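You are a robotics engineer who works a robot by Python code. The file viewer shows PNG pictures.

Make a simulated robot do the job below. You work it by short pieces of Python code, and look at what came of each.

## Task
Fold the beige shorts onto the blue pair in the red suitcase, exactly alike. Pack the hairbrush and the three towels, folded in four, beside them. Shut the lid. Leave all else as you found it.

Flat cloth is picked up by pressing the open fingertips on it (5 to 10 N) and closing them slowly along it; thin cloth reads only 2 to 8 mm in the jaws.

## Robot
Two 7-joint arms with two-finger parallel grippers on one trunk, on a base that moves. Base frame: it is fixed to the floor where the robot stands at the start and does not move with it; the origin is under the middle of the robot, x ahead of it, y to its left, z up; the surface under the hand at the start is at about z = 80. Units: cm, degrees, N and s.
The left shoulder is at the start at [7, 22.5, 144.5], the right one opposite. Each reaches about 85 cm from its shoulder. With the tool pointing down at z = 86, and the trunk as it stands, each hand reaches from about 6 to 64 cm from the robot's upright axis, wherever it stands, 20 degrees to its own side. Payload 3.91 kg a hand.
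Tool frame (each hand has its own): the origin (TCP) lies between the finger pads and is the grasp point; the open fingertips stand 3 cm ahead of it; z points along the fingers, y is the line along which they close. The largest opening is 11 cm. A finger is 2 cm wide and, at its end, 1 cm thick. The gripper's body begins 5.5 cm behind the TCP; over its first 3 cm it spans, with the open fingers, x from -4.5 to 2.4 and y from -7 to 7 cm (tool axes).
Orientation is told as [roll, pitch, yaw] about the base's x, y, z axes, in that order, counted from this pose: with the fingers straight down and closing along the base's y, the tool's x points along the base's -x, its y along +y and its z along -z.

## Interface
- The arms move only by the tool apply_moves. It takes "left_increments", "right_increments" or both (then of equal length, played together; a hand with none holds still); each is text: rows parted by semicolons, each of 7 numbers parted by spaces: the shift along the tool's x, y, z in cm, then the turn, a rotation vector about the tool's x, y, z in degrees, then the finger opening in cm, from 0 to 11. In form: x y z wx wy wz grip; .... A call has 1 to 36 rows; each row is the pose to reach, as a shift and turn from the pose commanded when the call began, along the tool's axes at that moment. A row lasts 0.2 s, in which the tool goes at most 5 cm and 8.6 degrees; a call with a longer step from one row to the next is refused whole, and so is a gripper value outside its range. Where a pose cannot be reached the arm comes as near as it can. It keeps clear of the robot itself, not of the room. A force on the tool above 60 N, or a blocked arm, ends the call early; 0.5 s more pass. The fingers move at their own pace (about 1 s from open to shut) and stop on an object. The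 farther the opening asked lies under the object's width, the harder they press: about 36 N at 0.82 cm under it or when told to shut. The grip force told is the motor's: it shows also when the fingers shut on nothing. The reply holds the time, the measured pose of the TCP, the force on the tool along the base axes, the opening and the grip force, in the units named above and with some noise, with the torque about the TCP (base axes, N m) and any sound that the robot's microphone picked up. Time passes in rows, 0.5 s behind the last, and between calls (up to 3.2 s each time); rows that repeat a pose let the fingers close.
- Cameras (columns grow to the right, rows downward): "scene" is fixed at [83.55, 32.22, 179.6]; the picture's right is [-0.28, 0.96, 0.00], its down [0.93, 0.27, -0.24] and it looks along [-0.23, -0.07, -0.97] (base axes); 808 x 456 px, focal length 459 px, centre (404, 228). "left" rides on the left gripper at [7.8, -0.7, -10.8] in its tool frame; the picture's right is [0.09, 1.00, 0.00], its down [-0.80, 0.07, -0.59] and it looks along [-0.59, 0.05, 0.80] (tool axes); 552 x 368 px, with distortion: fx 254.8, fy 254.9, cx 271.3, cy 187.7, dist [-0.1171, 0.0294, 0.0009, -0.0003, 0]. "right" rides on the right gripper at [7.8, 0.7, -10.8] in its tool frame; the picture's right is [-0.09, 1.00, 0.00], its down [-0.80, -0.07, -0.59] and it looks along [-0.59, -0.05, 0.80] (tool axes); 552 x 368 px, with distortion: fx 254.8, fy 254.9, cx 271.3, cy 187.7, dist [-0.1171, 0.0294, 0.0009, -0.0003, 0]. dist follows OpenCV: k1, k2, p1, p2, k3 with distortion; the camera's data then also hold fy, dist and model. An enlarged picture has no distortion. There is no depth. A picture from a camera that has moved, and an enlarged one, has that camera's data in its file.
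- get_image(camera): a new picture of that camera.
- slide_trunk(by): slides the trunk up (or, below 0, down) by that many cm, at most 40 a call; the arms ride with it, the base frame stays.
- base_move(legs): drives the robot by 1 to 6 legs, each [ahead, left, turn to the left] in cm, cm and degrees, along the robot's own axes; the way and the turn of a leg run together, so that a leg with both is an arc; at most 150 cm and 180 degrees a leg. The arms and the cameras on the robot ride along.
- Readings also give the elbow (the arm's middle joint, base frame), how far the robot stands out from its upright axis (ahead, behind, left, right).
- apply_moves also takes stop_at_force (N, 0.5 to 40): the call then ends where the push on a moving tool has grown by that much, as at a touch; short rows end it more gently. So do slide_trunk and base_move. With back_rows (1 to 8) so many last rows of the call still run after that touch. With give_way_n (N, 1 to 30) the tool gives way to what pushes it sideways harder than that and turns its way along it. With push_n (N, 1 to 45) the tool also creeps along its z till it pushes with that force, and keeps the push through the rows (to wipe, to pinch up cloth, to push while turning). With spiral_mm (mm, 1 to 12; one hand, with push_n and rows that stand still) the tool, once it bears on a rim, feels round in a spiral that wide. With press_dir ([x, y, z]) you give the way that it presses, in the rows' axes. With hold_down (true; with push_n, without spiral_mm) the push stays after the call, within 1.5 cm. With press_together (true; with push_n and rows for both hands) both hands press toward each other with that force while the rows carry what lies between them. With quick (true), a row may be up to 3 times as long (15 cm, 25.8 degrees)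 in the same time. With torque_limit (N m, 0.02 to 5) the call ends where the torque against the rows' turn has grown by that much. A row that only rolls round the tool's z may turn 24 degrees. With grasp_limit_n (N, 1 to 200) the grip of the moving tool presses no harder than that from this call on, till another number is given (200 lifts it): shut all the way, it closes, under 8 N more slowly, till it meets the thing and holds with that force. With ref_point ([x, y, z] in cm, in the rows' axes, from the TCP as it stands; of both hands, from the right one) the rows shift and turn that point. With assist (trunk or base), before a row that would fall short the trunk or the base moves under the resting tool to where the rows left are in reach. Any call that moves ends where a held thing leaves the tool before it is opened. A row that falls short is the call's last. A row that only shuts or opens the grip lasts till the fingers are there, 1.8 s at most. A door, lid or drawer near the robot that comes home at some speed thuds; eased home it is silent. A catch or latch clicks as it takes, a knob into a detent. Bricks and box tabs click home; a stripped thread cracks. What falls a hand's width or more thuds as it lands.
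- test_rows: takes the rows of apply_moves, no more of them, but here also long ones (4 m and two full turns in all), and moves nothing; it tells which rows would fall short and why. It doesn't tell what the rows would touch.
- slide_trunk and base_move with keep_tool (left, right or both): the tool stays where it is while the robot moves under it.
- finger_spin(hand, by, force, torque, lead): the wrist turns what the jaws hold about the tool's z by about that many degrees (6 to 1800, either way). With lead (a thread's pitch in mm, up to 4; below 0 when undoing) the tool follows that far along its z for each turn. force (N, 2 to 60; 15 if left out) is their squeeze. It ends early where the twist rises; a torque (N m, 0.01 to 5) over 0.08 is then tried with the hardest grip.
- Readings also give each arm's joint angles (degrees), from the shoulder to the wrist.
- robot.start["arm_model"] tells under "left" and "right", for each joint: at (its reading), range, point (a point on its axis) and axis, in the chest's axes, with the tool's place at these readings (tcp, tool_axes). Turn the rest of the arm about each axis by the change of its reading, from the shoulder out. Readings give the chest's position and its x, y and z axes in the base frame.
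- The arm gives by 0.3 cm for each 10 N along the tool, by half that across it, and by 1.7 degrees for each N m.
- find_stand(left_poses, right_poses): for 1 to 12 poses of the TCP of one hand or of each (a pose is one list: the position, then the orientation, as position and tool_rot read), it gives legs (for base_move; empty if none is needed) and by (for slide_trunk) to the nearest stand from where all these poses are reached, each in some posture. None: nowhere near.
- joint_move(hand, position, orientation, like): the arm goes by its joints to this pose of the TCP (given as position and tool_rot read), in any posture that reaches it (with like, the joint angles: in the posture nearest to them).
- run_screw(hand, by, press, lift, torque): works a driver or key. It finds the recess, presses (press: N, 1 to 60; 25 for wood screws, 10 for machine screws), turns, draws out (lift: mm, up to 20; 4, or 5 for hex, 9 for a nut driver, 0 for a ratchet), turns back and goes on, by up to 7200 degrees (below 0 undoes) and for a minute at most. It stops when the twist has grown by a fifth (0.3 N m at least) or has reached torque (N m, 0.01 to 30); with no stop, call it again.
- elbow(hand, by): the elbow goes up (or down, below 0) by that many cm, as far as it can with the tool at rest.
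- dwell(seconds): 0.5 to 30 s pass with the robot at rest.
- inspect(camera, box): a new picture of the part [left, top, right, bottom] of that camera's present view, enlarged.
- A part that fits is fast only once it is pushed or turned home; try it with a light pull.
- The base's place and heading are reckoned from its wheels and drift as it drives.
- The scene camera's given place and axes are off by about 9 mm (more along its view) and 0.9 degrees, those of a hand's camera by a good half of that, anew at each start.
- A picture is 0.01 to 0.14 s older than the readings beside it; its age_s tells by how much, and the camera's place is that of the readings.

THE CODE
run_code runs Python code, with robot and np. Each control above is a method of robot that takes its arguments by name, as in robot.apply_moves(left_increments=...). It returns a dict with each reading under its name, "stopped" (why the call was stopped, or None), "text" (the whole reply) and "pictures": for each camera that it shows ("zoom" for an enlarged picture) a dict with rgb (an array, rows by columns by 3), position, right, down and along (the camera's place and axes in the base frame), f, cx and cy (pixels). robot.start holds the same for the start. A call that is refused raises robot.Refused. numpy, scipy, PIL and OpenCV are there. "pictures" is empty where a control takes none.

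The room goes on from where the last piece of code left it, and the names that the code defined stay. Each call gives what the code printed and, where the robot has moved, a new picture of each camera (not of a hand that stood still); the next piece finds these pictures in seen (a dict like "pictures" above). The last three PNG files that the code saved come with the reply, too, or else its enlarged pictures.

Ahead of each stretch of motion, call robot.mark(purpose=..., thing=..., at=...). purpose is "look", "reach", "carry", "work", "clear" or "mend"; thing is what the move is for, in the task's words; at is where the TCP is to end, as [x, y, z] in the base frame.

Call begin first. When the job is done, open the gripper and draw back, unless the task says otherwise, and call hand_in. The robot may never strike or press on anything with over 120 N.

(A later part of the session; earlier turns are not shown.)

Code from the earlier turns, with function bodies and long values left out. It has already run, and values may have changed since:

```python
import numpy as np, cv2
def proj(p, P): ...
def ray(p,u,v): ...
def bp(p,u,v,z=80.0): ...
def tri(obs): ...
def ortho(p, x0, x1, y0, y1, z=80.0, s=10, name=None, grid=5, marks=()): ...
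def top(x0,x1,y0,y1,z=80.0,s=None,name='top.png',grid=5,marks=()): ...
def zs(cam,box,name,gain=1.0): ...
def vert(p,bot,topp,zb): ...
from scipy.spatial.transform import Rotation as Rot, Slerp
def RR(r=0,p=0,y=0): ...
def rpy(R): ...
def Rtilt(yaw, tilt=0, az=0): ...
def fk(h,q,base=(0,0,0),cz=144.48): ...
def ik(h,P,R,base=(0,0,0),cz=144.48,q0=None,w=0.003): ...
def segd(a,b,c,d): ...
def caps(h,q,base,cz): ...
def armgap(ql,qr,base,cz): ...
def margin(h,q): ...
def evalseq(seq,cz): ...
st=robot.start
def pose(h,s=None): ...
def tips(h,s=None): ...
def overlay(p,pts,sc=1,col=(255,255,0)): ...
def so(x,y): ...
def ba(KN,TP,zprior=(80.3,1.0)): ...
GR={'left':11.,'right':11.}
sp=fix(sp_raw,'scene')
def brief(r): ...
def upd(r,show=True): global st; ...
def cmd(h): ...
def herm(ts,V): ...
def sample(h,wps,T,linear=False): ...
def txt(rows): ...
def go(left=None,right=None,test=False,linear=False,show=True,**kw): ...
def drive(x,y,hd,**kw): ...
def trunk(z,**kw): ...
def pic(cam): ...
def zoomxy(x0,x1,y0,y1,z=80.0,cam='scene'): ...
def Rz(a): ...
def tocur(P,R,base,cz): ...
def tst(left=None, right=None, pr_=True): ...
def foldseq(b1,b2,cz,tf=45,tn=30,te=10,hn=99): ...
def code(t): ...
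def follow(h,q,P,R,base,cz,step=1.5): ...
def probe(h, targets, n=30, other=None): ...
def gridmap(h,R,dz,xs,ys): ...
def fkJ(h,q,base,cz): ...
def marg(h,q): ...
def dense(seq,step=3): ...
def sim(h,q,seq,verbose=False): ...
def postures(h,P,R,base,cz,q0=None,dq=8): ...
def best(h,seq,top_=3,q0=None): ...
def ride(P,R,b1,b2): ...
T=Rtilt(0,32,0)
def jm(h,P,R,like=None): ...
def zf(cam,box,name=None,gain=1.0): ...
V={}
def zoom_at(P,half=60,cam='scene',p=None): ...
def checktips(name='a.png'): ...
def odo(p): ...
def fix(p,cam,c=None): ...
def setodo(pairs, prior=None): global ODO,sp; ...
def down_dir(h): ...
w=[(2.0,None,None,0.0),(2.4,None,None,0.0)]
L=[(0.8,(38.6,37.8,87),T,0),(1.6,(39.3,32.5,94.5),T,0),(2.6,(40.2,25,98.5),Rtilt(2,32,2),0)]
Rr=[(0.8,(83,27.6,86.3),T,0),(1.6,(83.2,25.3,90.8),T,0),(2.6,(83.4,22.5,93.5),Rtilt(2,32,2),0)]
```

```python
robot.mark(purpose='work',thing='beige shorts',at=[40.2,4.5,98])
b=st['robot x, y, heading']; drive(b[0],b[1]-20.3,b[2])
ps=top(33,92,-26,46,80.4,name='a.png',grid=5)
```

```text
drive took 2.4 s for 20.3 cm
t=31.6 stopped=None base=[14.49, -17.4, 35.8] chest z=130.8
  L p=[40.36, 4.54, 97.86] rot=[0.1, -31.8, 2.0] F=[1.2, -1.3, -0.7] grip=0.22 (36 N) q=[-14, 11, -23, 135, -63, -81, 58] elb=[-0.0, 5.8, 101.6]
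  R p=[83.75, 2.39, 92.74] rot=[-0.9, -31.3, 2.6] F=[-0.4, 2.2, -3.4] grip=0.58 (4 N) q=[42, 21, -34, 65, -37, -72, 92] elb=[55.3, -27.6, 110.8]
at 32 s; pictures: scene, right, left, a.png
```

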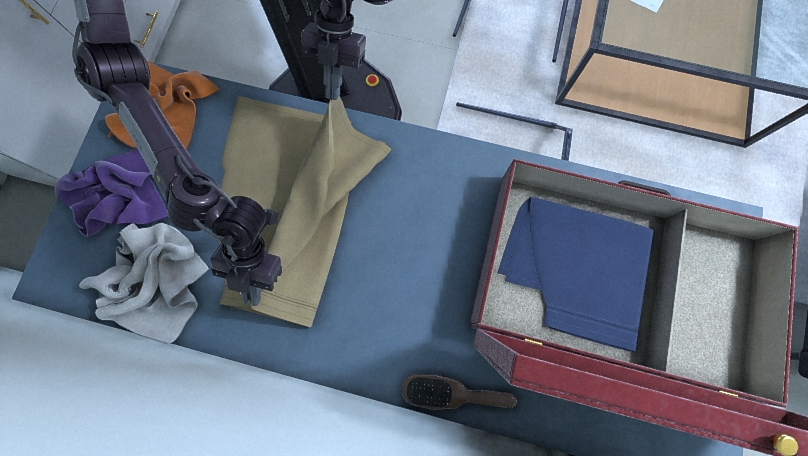

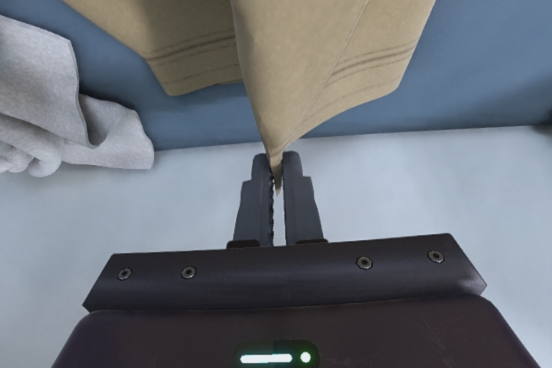

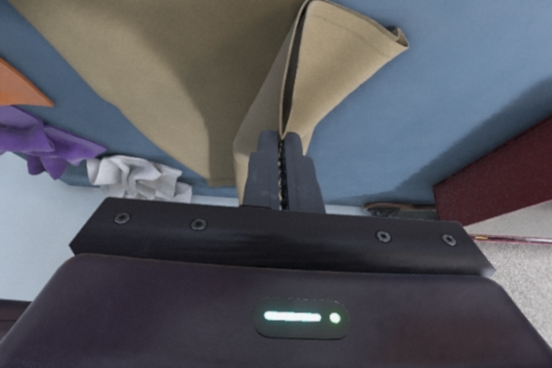

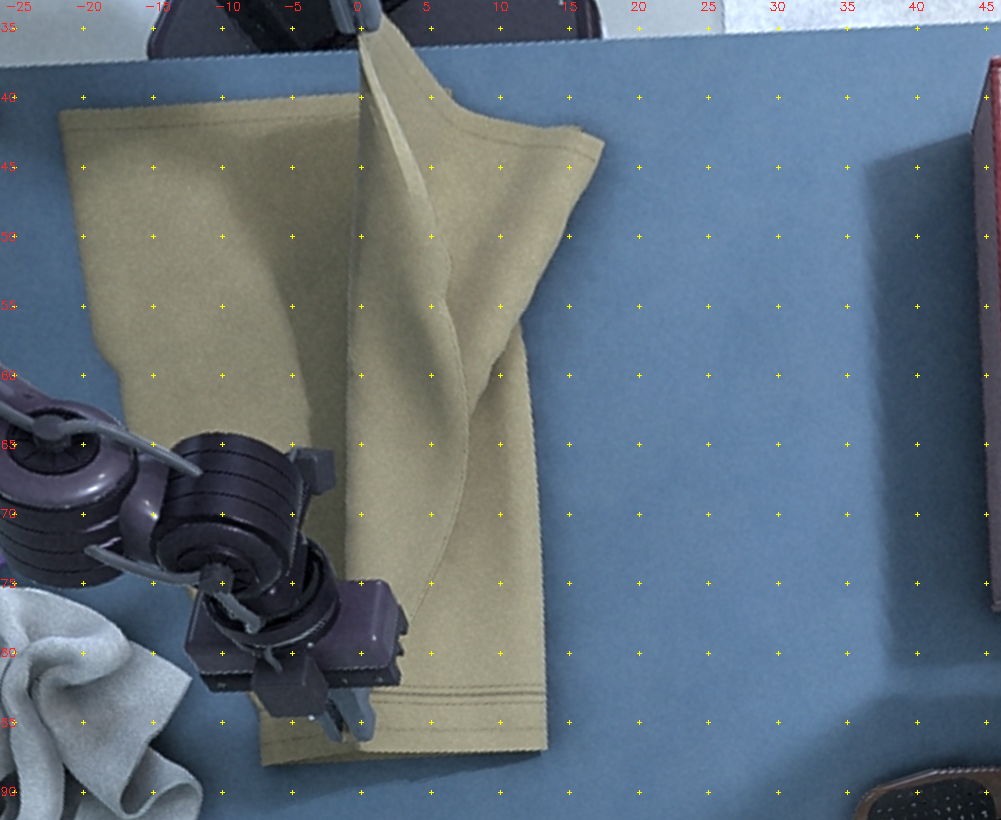

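```python
robot.mark(purpose='work',thing='beige shorts',at=[42,-18,84.6])
L=[(1.2,(40.8,-7,95.5),Rtilt(3,28,3),0),(2.2,(41.6,-15.5,88.8),Rtilt(5,22,5),0),(3.0,(41.9,-18.2,84.8),Rtilt(5,20,5),0)]
Rr=[(1.2,(84.1,-0.3,90.3),Rtilt(3,32,3),0),(2.2,(84.5,-2.4,86.8),Rtilt(5,32,5),0),(3.0,(84.6,-3.0,84.8),Rtilt(5,32,5),0)]
go(L,Rr,test=True); go(L,Rr)
ps=top(33,92,-26,26,80.8,name='a.png',grid=5)
```

```text
left 15 rows, max step 2.6 cm 1.5 deg
right 15 rows, max step 0.9 cm 0.5 deg
every row is in reach
t=36.4 stopped=None base=[14.49, -17.4, 35.8] chest z=130.8
  L p=[41.83, -18.42, 85.06] rot=[0.1, -19.9, 5.1] F=[2.0, 0.9, -1.3] grip=0.22 (36 N) q=[21, 1, -85, 96, -43, -84, 99] elb=[16.8, 10.1, 102.8]
  R p=[84.57, -2.94, 84.89] rot=[0.1, -31.9, 4.8] F=[0.4, 0.6, -2.9] grip=0.61 (4 N) q=[36, 28, -40, 64, -28, -58, 89] elb=[54.8, -32.2, 109.8]
  >> left joints allow a turn about the tool's z of: [160.0, -180.0] | right joints allow a turn about the tool's z of: [160.0, -350.0]
at 36 s; pictures: scene, right, left, a.png
```

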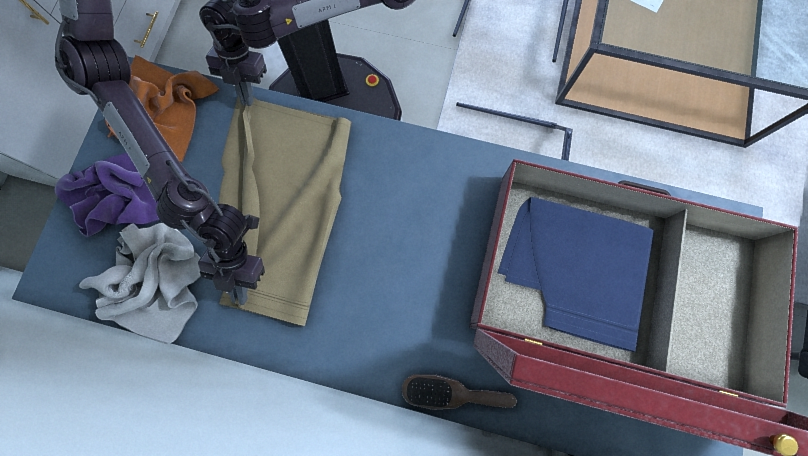

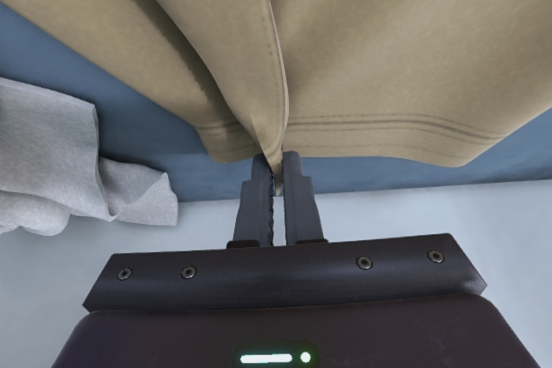

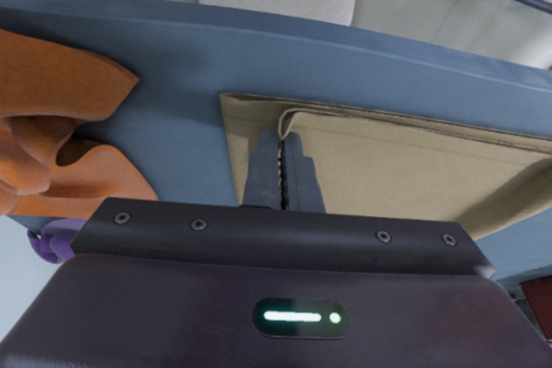

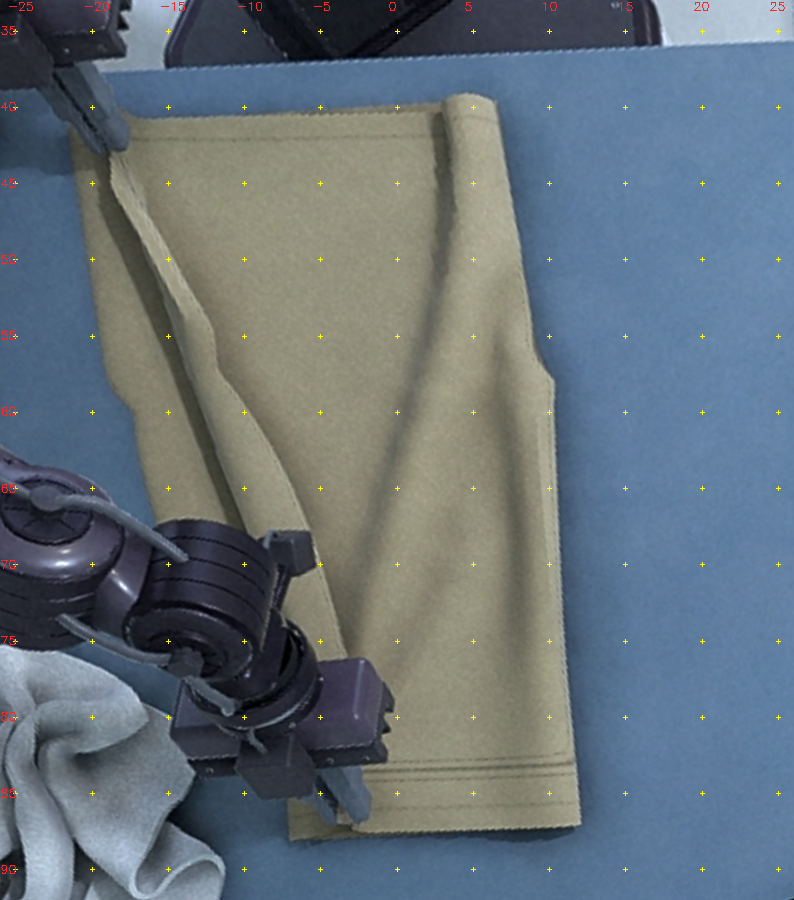

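```python
zf('left',[330,70,552,230],'a.png',1.3); zf('right',[120,0,400,190],'b.png',1.3)
L=[(0.6,(41.9,-18.4,84.5),None,1.4),(1.0,(41.9,-19,84.3),None,1.4),(2.2,(41.9,-23,84.2),Rtilt(5,20,-25),1.4)]
Rr=[(0.6,(84.5,-3.2,84.6),None,1.6),(1.0,(84.3,-3.8,84.5),None,1.6),(2.2,(83.5,-8.5,84.4),None,1.6)]
go(L,Rr,test=True)
```

```text
left 11 rows, max step 0.9 cm 2.5 deg
right 11 rows, max step 1.1 cm 0.0 deg
every row is in reach
at 36 s; pictures: scene, a.png, b.png
```

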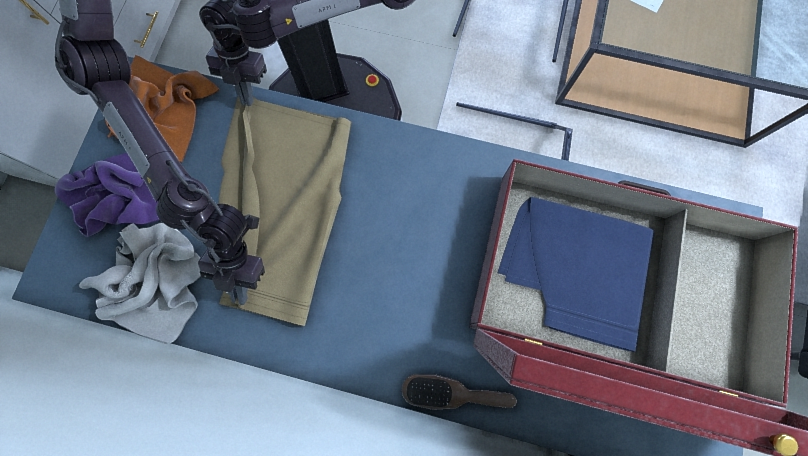

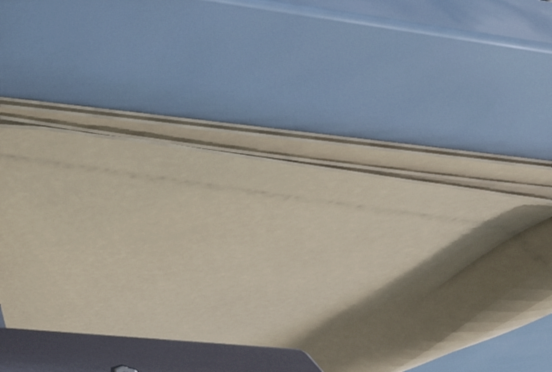

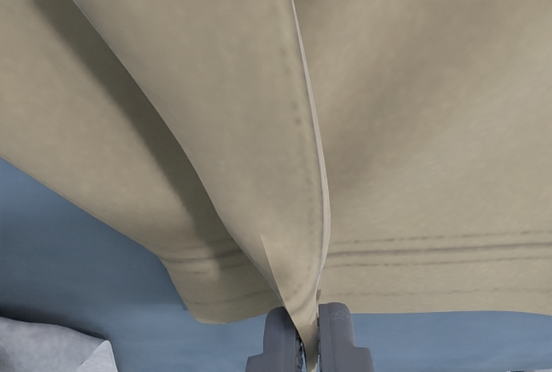

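```python
robot.mark(purpose='work',thing='beige shorts',at=[41.9,-23,84.2])
go(L,Rr)
ps=top(33,92,-26,26,80.8,name='a.png',grid=5)
```

```text
t=38.9 stopped=None base=[14.49, -17.4, 35.8] chest z=130.8
  L p=[41.8, -23.18, 84.45] rot=[-10.1, -17.0, 6.4] F=[0.5, 0.3, -1.8] grip=1.40 (0 N) q=[20, -2, -85, 92, -41, -73, 98] elb=[17.2, 8.8, 102.8]
  R p=[83.52, -8.4, 84.39] rot=[0.3, -32.2, 4.7] F=[1.1, 1.4, -3.0] grip=1.62 (0 N) q=[29, 37, -38, 74, -31, -57, 93] elb=[53.9, -37.5, 109.8]
  >> left joints allow a turn about the tool's z of: [120.0, -170.0] | right joints allow a turn about the tool's z of: [150.0, -340.0]
at 39 s; pictures: scene, right, left, a.png
```

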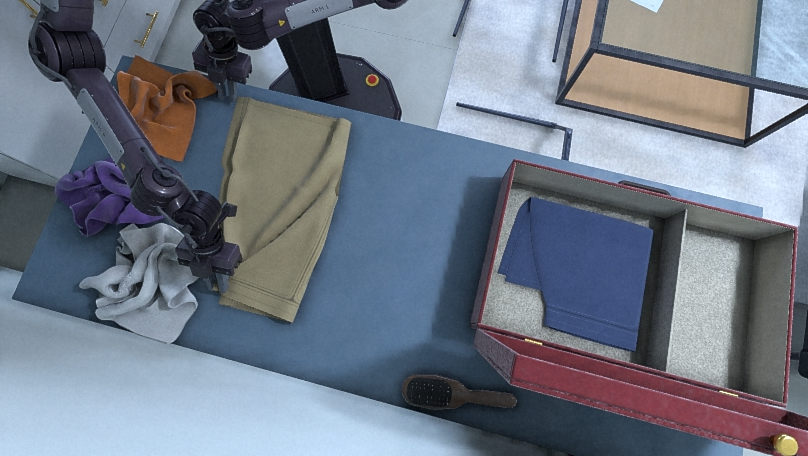

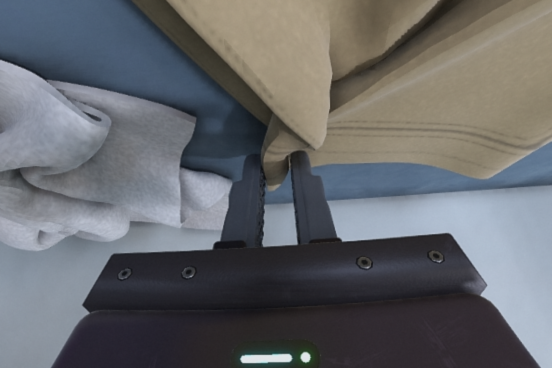

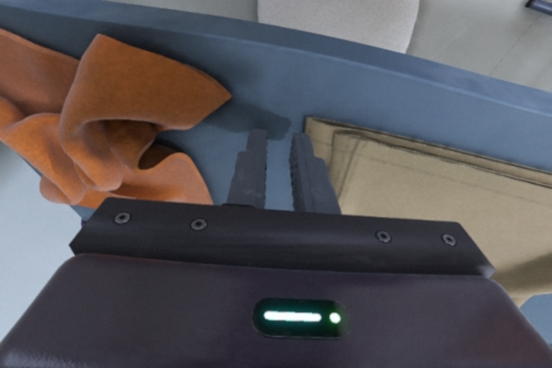

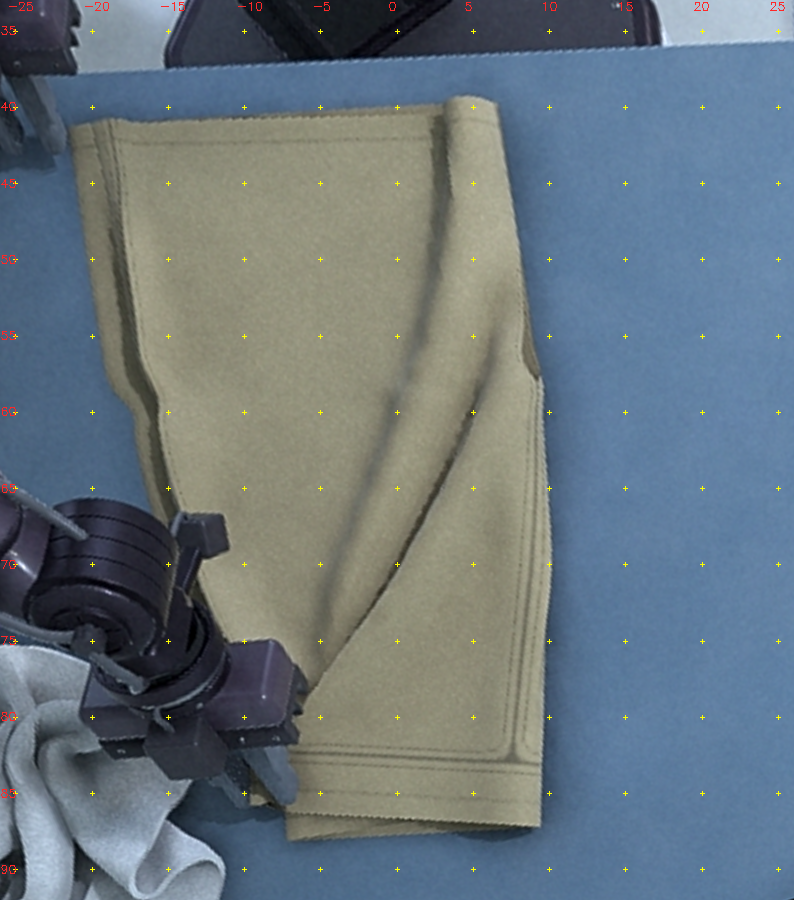

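```python
zr=zf('right',[200,90,380,220],'a.png',1.3); top(76,92,-16,14,81,name='b.png',grid=2); zf('left',[280,90,552,230],'c.png',1.3);
```

```text
at 39 s; pictures: a.png, b.png, c.png
```

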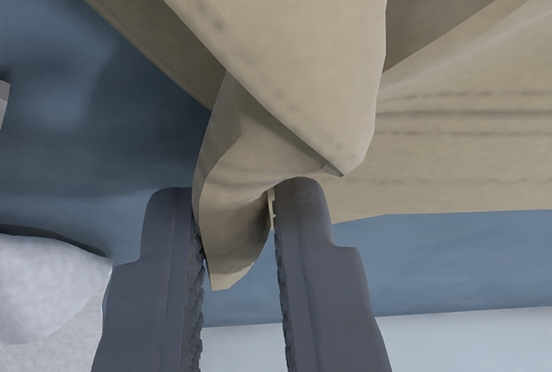

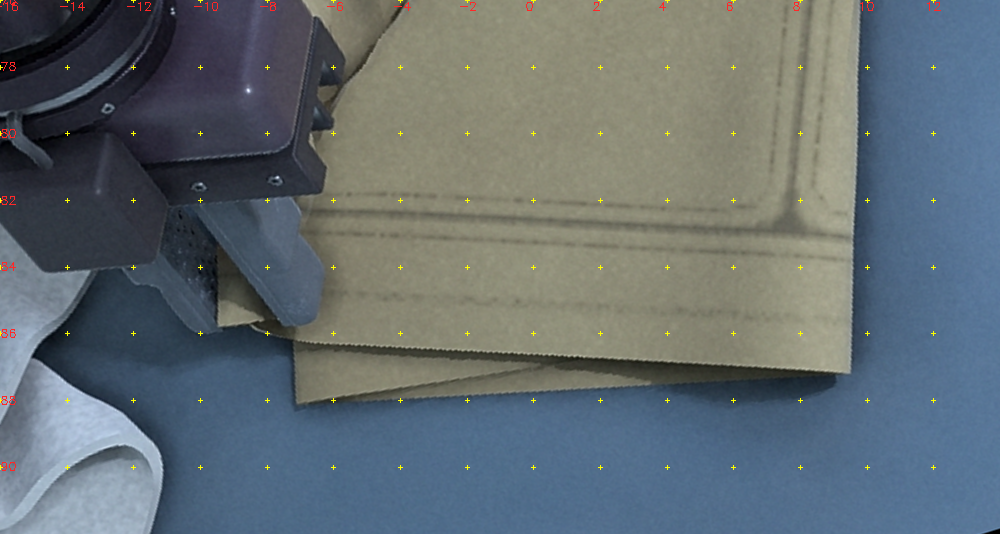

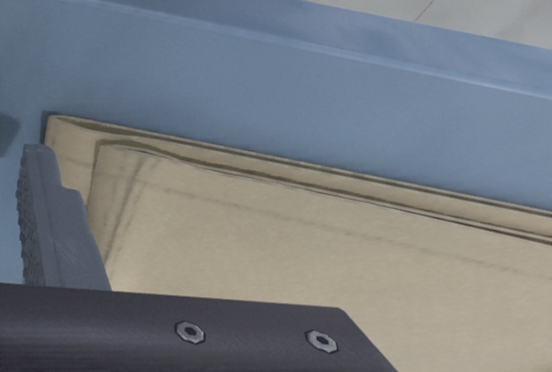

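```python
pb=top(40,80,42,86,z=82.8,name='a.png',grid=2)
b0=tuple(st['robot x, y, heading']); b3=(10,-8,0); b4=(10,60,0)
def cur(h): return cmd(h)+(tuple(st['robot x, y, heading']),st['chest position'][2])
def rel(P,R,bfrom,bto): return ride(P,R,bfrom,bto)
for h,yaw,y in (('left',-90,7),('right',90,-14.5)):
    sg=1 if h=='left' else -1
    P1,R1=ride((55,-8+24*sg,97),Rtilt(yaw*0.8,10,0),b3,b0)
    P0,R00=cmd(h)
    seq=[cur(h),(P0+[0,2,7],R00,b0,131),(P1,R1,b0,131)]
    more=[((60,y,88),Rtilt(yaw),131),((60,y,83.5),Rtilt(yaw),131),((62,y,100),Rtilt(yaw,15,0),131),((64,y,110),Rtilt(yaw,35,0),131),((72,y,112),Rtilt(yaw,35,0),144.4),((60,y,101),Rtilt(yaw,20,0),144.4),((48,y,88),Rtilt(yaw,5,0),144.4)]
    seq+=[ride(p,r,b3,b0)+(b0,z) for p,r,z in more]
    print(h,sim(h,st[h+'_joint angles'],seq,True)[0])
```

```text
[ 41.9 -23.   84.2] [ 21.  -2. -86.  92. -40. -72.  98.] 2 torso elb [ 17.   9. 103.]
     [ 41.9 -21.   91.2] [  7.  -3. -69. 102. -55. -87.  94.] 1 torso elb [ 13.   5. 102.]
     [36.9 28.4 97. ] [   7.  -20.   24.  115.  -51. -112.  -49.] -16 torso elb [ 17.   0. 103.]
     [46.3 24.  88. ] [  15.  -10.    7.   85.  -53. -104.  -42.] -6 torso elb [ 18.   7. 103.]
     [46.3 24.  83.5] [ 15.  -3.   1.  78. -52. -94. -38.] 1 torso elb [ 16.   9. 103.]
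     [ 47.9  25.2 100. ] [  16.  -17.    9.  103.  -56. -110.  -45.] -13 torso elb [ 20.   4. 104.]
     [ 49.5  26.4 110. ] [  18.  -14.    6.  116.  -59. -104.  -41.] -10 torso elb [ 20.   5. 104.]
     [ 56.  31. 112.] [ 27.  17. -20.  92. -47. -72. -21.] 22 torso elb [ 14.  20. 120.]
     [ 46.3  24.  101. ] [  9.  15. -15.  97. -55. -77. -18.] 19 torso elb [  8.  14. 116.]
     [36.5 17.  88. ] [ -2.  20. -24.  90. -48. -69. -17.] 24 torso elb [  2.  13. 116.]
left (-19.0, 'torso', '12/55')
     [83.5 -8.5 84.4] [ 29.  37. -38.  73. -31. -56.  93.] 42 torso elb [ 54. -37. 110.]
     [83.5 -6.5 91.4] [ 30.  34. -28.  79. -44. -65.  97.] 39 torso elb [ 54. -36. 110.]
     [ 65.  -10.5  97. ] [ 61.  57. -70. 111. -84. -24.  66.] 0 j5 elb [ 60. -42. 123.]
     [58.8  6.6 88. ] [ 64.  18. -82.  70. -81. -23.  49.] 3 j5 elb [ 59. -22. 119.]
     [58.8  6.6 83.5] [ 61.  16. -85.  64. -75. -23.  44.] 9 j5 elb [ 58. -21. 117.]
     [ 60.5   7.7 100. ] [ 79.  25. -85.  92. -84. -24.  65.] 0 j5 elb [ 62. -24. 126.]
     [ 62.1   8.9 110. ] [ 91.  28. -88. 106. -84. -32.  75.] 0 j5 elb [ 63. -26. 132.]
     [ 68.6  13.6 112. ] [ 81.  24. -96.  83. -58. -36.  52.] 26 j5 elb [ 62. -24. 140.]
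     [ 58.8   6.6 101. ] [ 71.  25. -99.  90. -61. -35.  59.] 23 j5 elb [ 61. -25. 135.]
     [49.1 -0.4 88. ] [  57.   22. -106.   83.  -54.  -31.   57.] 30 j5 elb [ 58. -25. 128.]
right (0.0, 'j5', '11/53')
at 39 s; pictures: a.png
```

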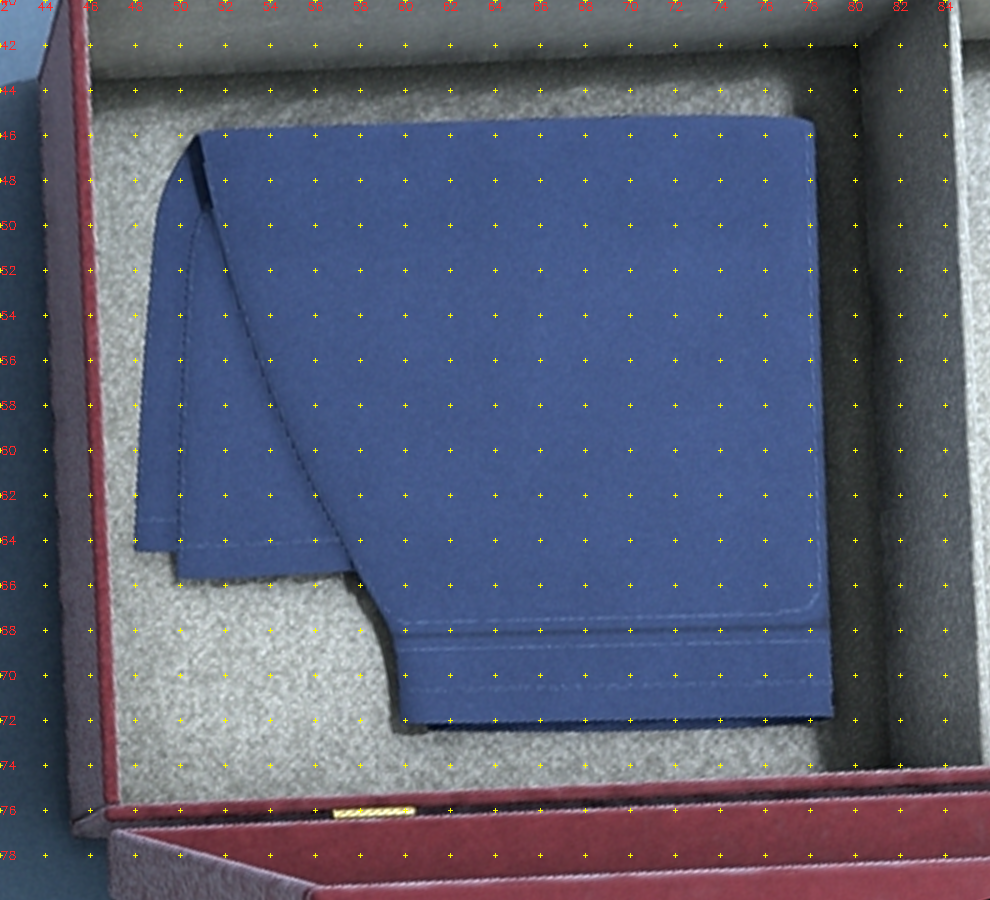

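```python
robot.mark(purpose='mend',thing='beige shorts',at=[85.3,-2.6,84.8])
Rr=[(1.0,(84.0,-6,87.5),Rtilt(5,32,5),0),(1.8,(85.0,-0.8,89.8),None,0),(2.6,(85.4,-1.4,87.3),None,0),(3.4,(85.3,-2.6,84.9),None,0)]
L=[(1.0,(42,-22,89),None,2.5),(2.6,(43,-12,95),Rtilt(0,25,0),4.5),(3.4,(43,-10,95),Rtilt(0,25,0),4.5)]
GR['right']=0
go(L,Rr,test=True)
```

```text
left 17 rows, max step 1.9 cm 2.3 deg
right 17 rows, max step 1.9 cm 0.0 deg
left hand would fall short: row 8, 9, 10, 11, 12, 13 (row 8: the arm would meet the robot's body; short by 0.3 cm and 0.0 degrees; another posture of the arm reaches the last pose; with assist the robot looks for a place from which the rows are in reach)
at 39 s; pictures: scene
```

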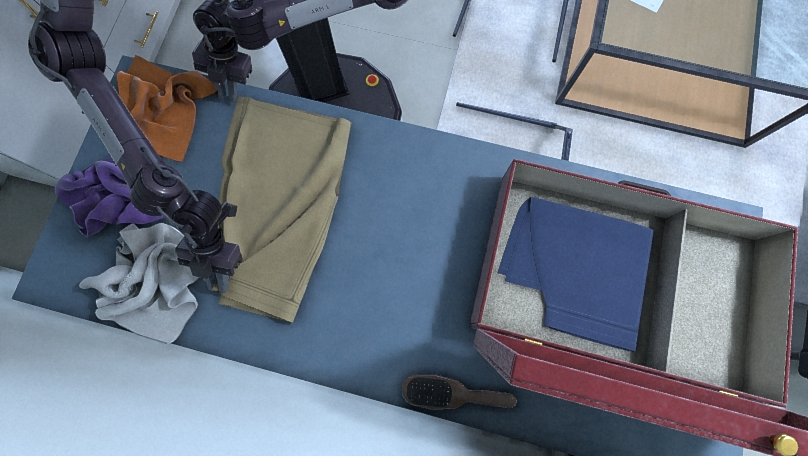

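```python
L=[(1.0,(41.7,-19,88),Rtilt(5,21,0),2.5),(2.2,(40.8,-7,94.5),Rtilt(3,28,3),4.5),(3.4,(42,2,95),Rtilt(-5,26,3),4.5)]
go(L,Rr,test=True)
r=robot.apply_moves(right_increments='0 0 0 0 0 0 0'); upd(r)
go(L,Rr)
top(33,92,-26,26,80.8,name='a.png',grid=5); zf('right',[120,20,450,240],'b.png',1.3);
```

```text
left 17 rows, max step 2.6 cm 2.5 deg
right 17 rows, max step 1.9 cm 0.0 deg
every row is in reach
t=40.0 stopped=None base=[14.49, -17.4, 35.8] chest z=130.8
  L p=[41.8, -23.18, 84.46] rot=[-10.1, -17.1, 6.4] F=[0.5, 0.5, -1.6] grip=1.40 (0 N) q=[20, -2, -85, 92, -41, -74, 98] elb=[17.2, 8.8, 102.8]
  R p=[83.52, -8.39, 84.49] rot=[0.1, -32.0, 4.9] F=[1.2, 1.2, -3.6] grip=0.76 (33 N) q=[29, 36, -38, 74, -31, -57, 93] elb=[53.9, -37.4, 109.8]
  >> right joints allow a turn about the tool's z of: [150.0, -340.0]
t=43.8 stopped=None base=[14.49, -17.4, 35.8] chest z=130.8
  L p=[41.82, 1.83, 95.17] rot=[3.6, -25.7, -5.7] F=[0.2, -1.6, -1.9] grip=4.54 (0 N) q=[-9, 7, -30, 126, -64, -87, 54] elb=[2.9, 5.5, 101.0]
  R p=[85.33, -2.47, 84.94] rot=[0.0, -32.0, 4.9] F=[2.8, 0.5, -2.5] grip=0.76 (33 N) q=[38, 27, -41, 61, -27, -57, 88] elb=[55.1, -31.4, 110.2]
  >> left joints allow a turn about the tool's z of: [240.0, -210.0] | right joints allow a turn about the tool's z of: [190.0, -340.0]
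at 44 s; pictures: scene, right, left, a.png, b.png
```

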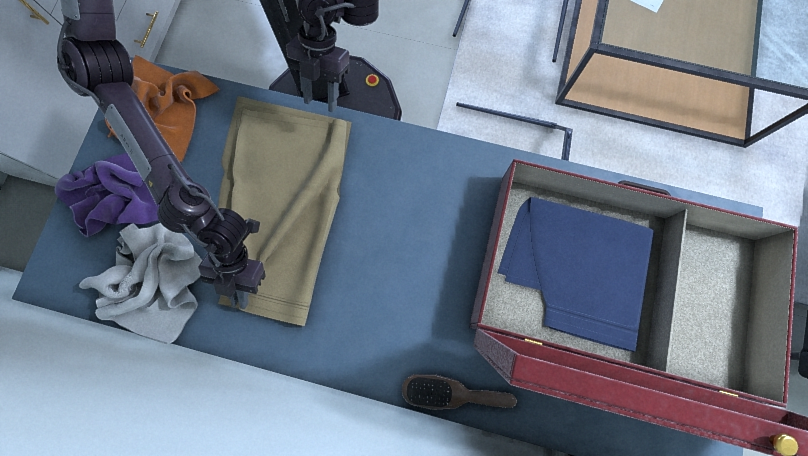

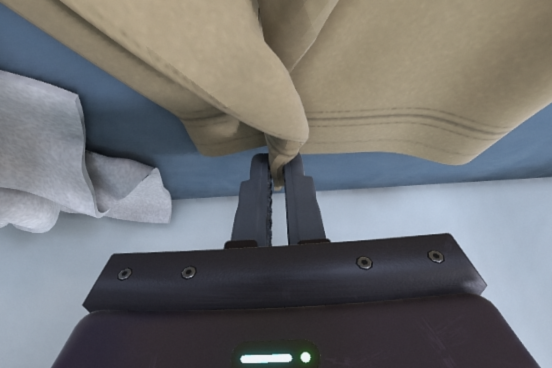

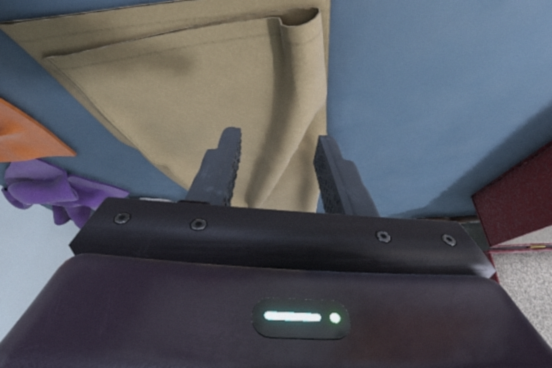

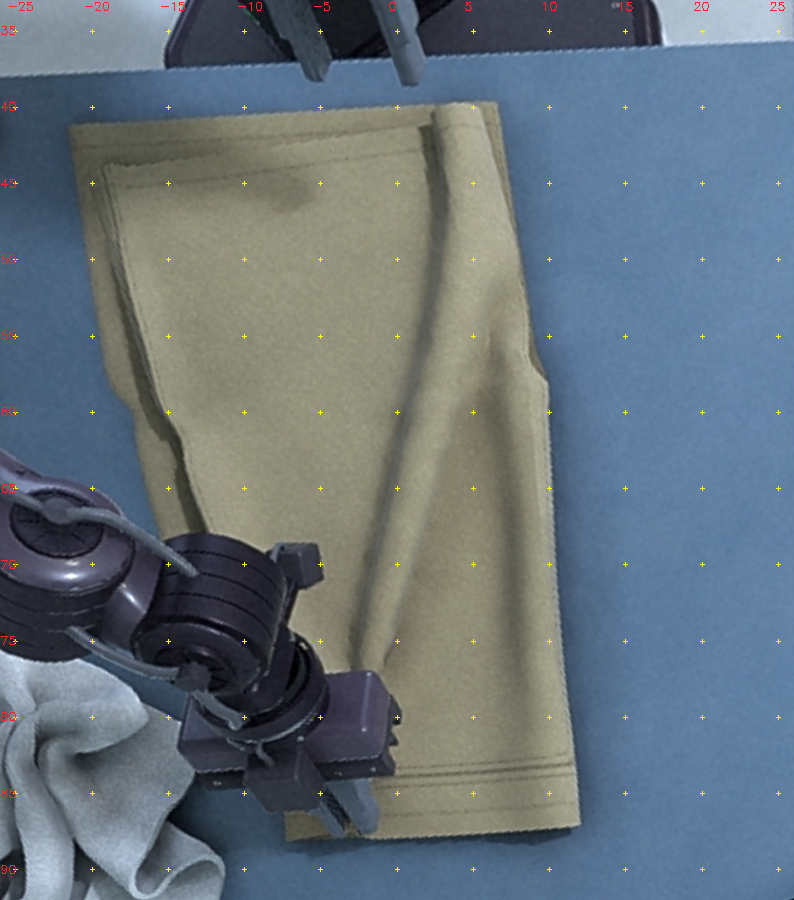

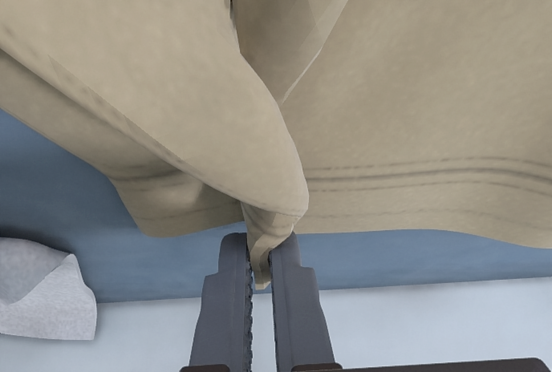

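```python
def Rx(a): return Rot.from_euler('x',a,degrees=True).as_matrix()
def Ry(a): return Rot.from_euler('y',a,degrees=True).as_matrix()
def tipc(h): P,R=cmd(h); return P+3*R[:,2]
def attip(tp,R): return np.array(tp,float)-3*R[:,2]
t0=tipc('right'); R1=Rx(25)@cmd('right')[1]; print(t0)
robot.mark(purpose='clear',thing='beige shorts',at=[76,-14,97])
Rr=[(0.8,attip(t0+[0,-0.3,0.5],R1),R1,0),(1.4,attip(t0+[0,-0.3,0.6],R1),R1,5),(1.8,attip(t0+[0,-0.3,0.7],R1),R1,5),(2.8,attip(t0+[-0.5,-3.5,5],R1),R1,5),(4.0,(74,-20,98),Rtilt(15,25,5),5)]
go(None,Rr,test=True); go(None,Rr)
top(33,92,-26,26,80.8,name='a.png',grid=5);
```

```text
[86.88370828 -2.46144348 82.35585571]
right 20 rows, max step 4.3 cm 8.6 deg
every row is in reach
t=49.6 stopped=None base=[14.49, -17.4, 35.8] chest z=130.8
  L p=[41.83, 1.78, 95.19] rot=[3.7, -25.7, -5.7] F=[0.5, -1.5, -1.5] grip=4.54 (0 N) q=[-9, 6, -29, 126, -66, -87, 55] elb=[3.1, 5.2, 101.0]
  R p=[73.97, -19.91, 98.04] rot=[-4.3, -24.6, 15.9] F=[1.9, 0.1, -3.2] grip=5.00 (0 N) q=[26, 65, -29, 112, -84, -43, 138] elb=[55.0, -48.9, 119.3]
  >> right joints allow a turn about the tool's z of: [30.0, -310.0]
at 50 s; pictures: scene, right, a.png
```

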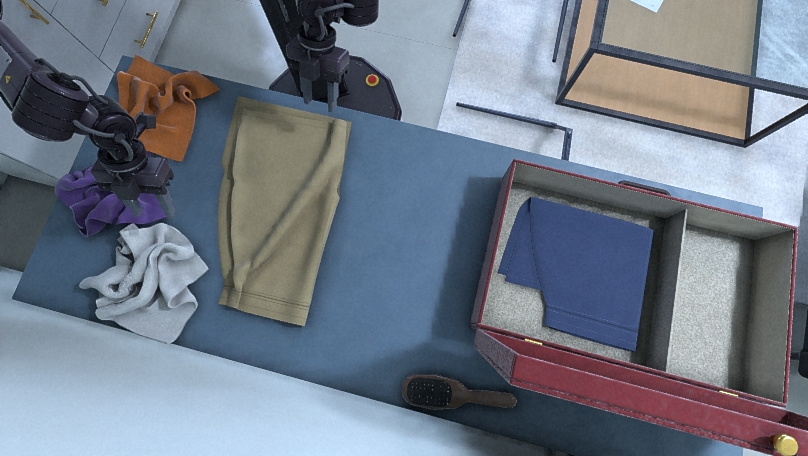

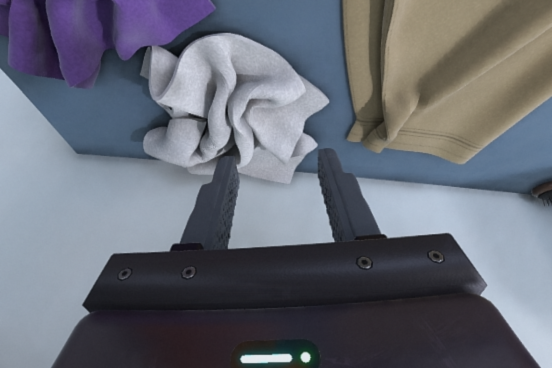

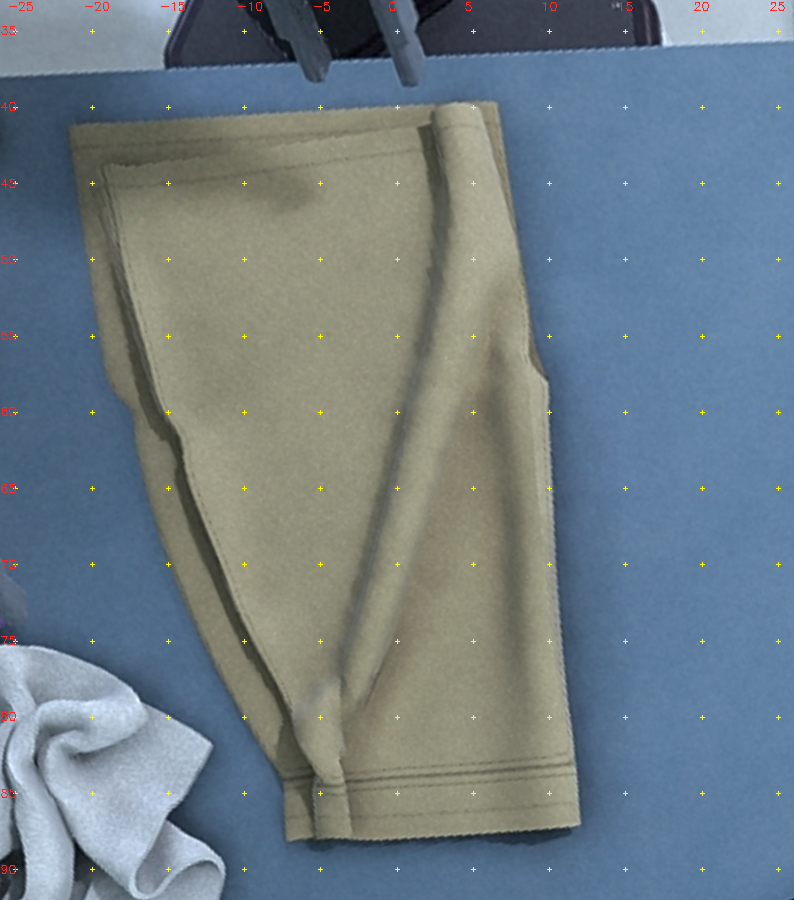

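```python
V['r3']=pic('right'); V['grey3']=zf('right',[130,20,350,190]); zf('right',[335,95,425,165],'a.png',1.3); top(74,91,-13,5,81.5,name='b.png',grid=2); zf('left',[20,0,350,130],'c.png',1.3);
```

```text
at 50 s; pictures: a.png, b.png, c.png
```

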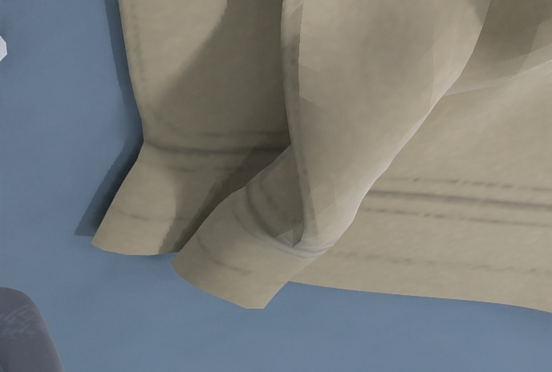

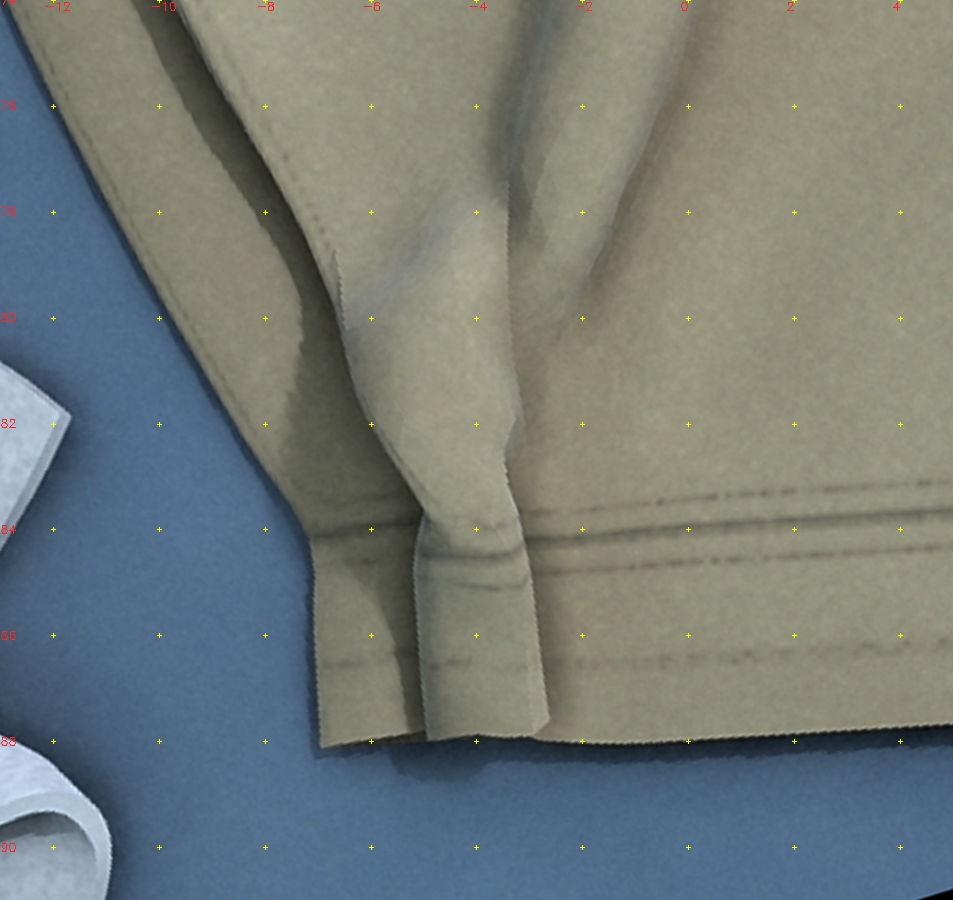

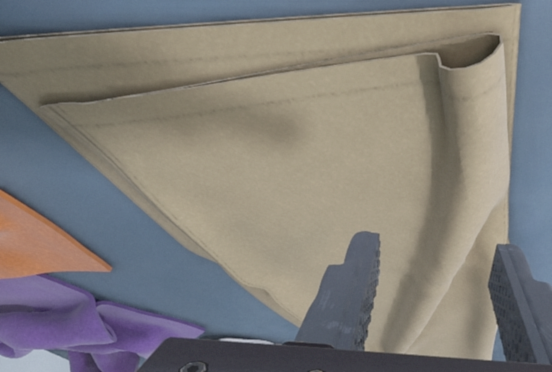

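```python
zr=zf('right',[335,95,425,165]); 
def sxy(x,y,z): return (sp,)+tuple(proj(sp,np.array([x,y,z],float)))
print(tri([(zr,262,307),sxy(87.7,-2.7,81.5)]), tri([(zr,172,262),sxy(87.9,-5.0,81.5)]), tri([(zr,93,243),sxy(88.1,-6.95,81.5)]))
Tr=Rtilt(5,32,5); Tl=Rtilt(0,20,0)
Rr=[(1.4,attip((86,-1,88.5),Tr),Tr,0.5),(2.2,attip((86.6,0.5,83.2),Tr),Tr,0.5),(3.2,attip((86.6,-4,82.7),Tr),Tr,0.5),(3.8,attip((86.6,-6.2,82.2),Tr),Tr,0.5),(4.8,attip((85,-9,88),Tr),Tr,0.5)]
L=[(2.4,attip((47,-13,87),Tl),Tl,0.5),(3.6,attip((47.5,-15.5,82.2),Tl),Tl,0.5),(4.8,attip((47.5,-15.5,82.0),Tl),Tl,0.5)]
go(L,Rr,test=True)
```

```text
(array([87.83387038, -2.64021863, 82.13611875]), [np.float64(0.2263002173802884), np.float64(0.22630021738025266)]) (array([87.96957737, -5.25568903, 80.95488048]), [np.float64(0.06078768480295029), np.float64(0.06078768480293476)]) (array([88.20636351, -7.4463283 , 80.41734615]), [np.float64(0.07514256021362094), np.float64(0.07514256021361984)])
left 24 rows, max step 1.9 cm 1.0 deg
right 24 rows, max step 4.6 cm 2.6 deg
every row is in reach
at 50 s; pictures: scene, 427_zoom.png
```

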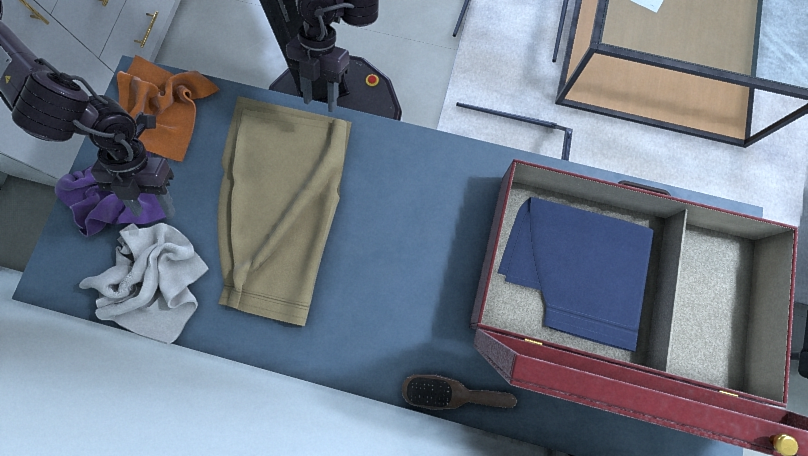

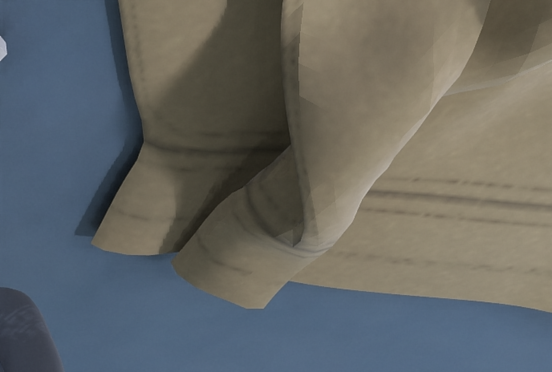

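```python
robot.mark(purpose='mend',thing='beige shorts',at=[85.2,-6.3,86])
A=lambda *p: attip(p,Tr)
Rr=[(1.6,A(86,0,87),Tr,0.4),(2.4,A(86.8,0.6,82.1),Tr,0.4),(3.0,A(86.8,-1.3,82.0),Tr,0.4),(3.4,A(86.8,-2.3,82.7),Tr,0.4),(3.8,A(86.8,-4,83.4),Tr,0.4),(4.4,A(86.8,-6.6,83.2),Tr,0.4),(5.6,A(82,-12,91),Tr,0.4)]
L=[(2.8,attip((46.5,-11,88),Tl),Tl,0.4),(4.6,attip((47.5,-15.3,82.2),Tl),Tl,0.4),(5.6,attip((47.5,-15.3,81.9),Tl),Tl,0.4)]
go(L,Rr,test=True); go(L,Rr)
top(33,92,-26,26,80.8,name='a.png',grid=5);
```

```text
left 28 rows, max step 1.4 cm 0.9 deg
right 28 rows, max step 4.3 cm 2.2 deg
every row is in reach
t=55.6 stopped=None base=[14.49, -17.4, 35.8] chest z=130.8
  L p=[46.35, -15.51, 84.93] rot=[-0.1, -19.9, 0.3] F=[0.6, -1.4, -1.8] grip=0.43 (0 N) q=[21, 2, -77, 93, -40, -78, 84] elb=[16.9, 10.7, 103.0]
  R p=[80.33, -11.99, 93.59] rot=[0.2, -32.1, 4.9] F=[0.9, 1.5, -2.8] grip=0.43 (0 N) q=[42, 54, -51, 93, -63, -52, 133] elb=[57.9, -42.4, 117.5]
  >> left joints allow a turn about the tool's z of: [210.0, -190.0] | right joints allow a turn about the tool's z of: [200.0, -340.0]
at 56 s; pictures: scene, right, left, a.png
```

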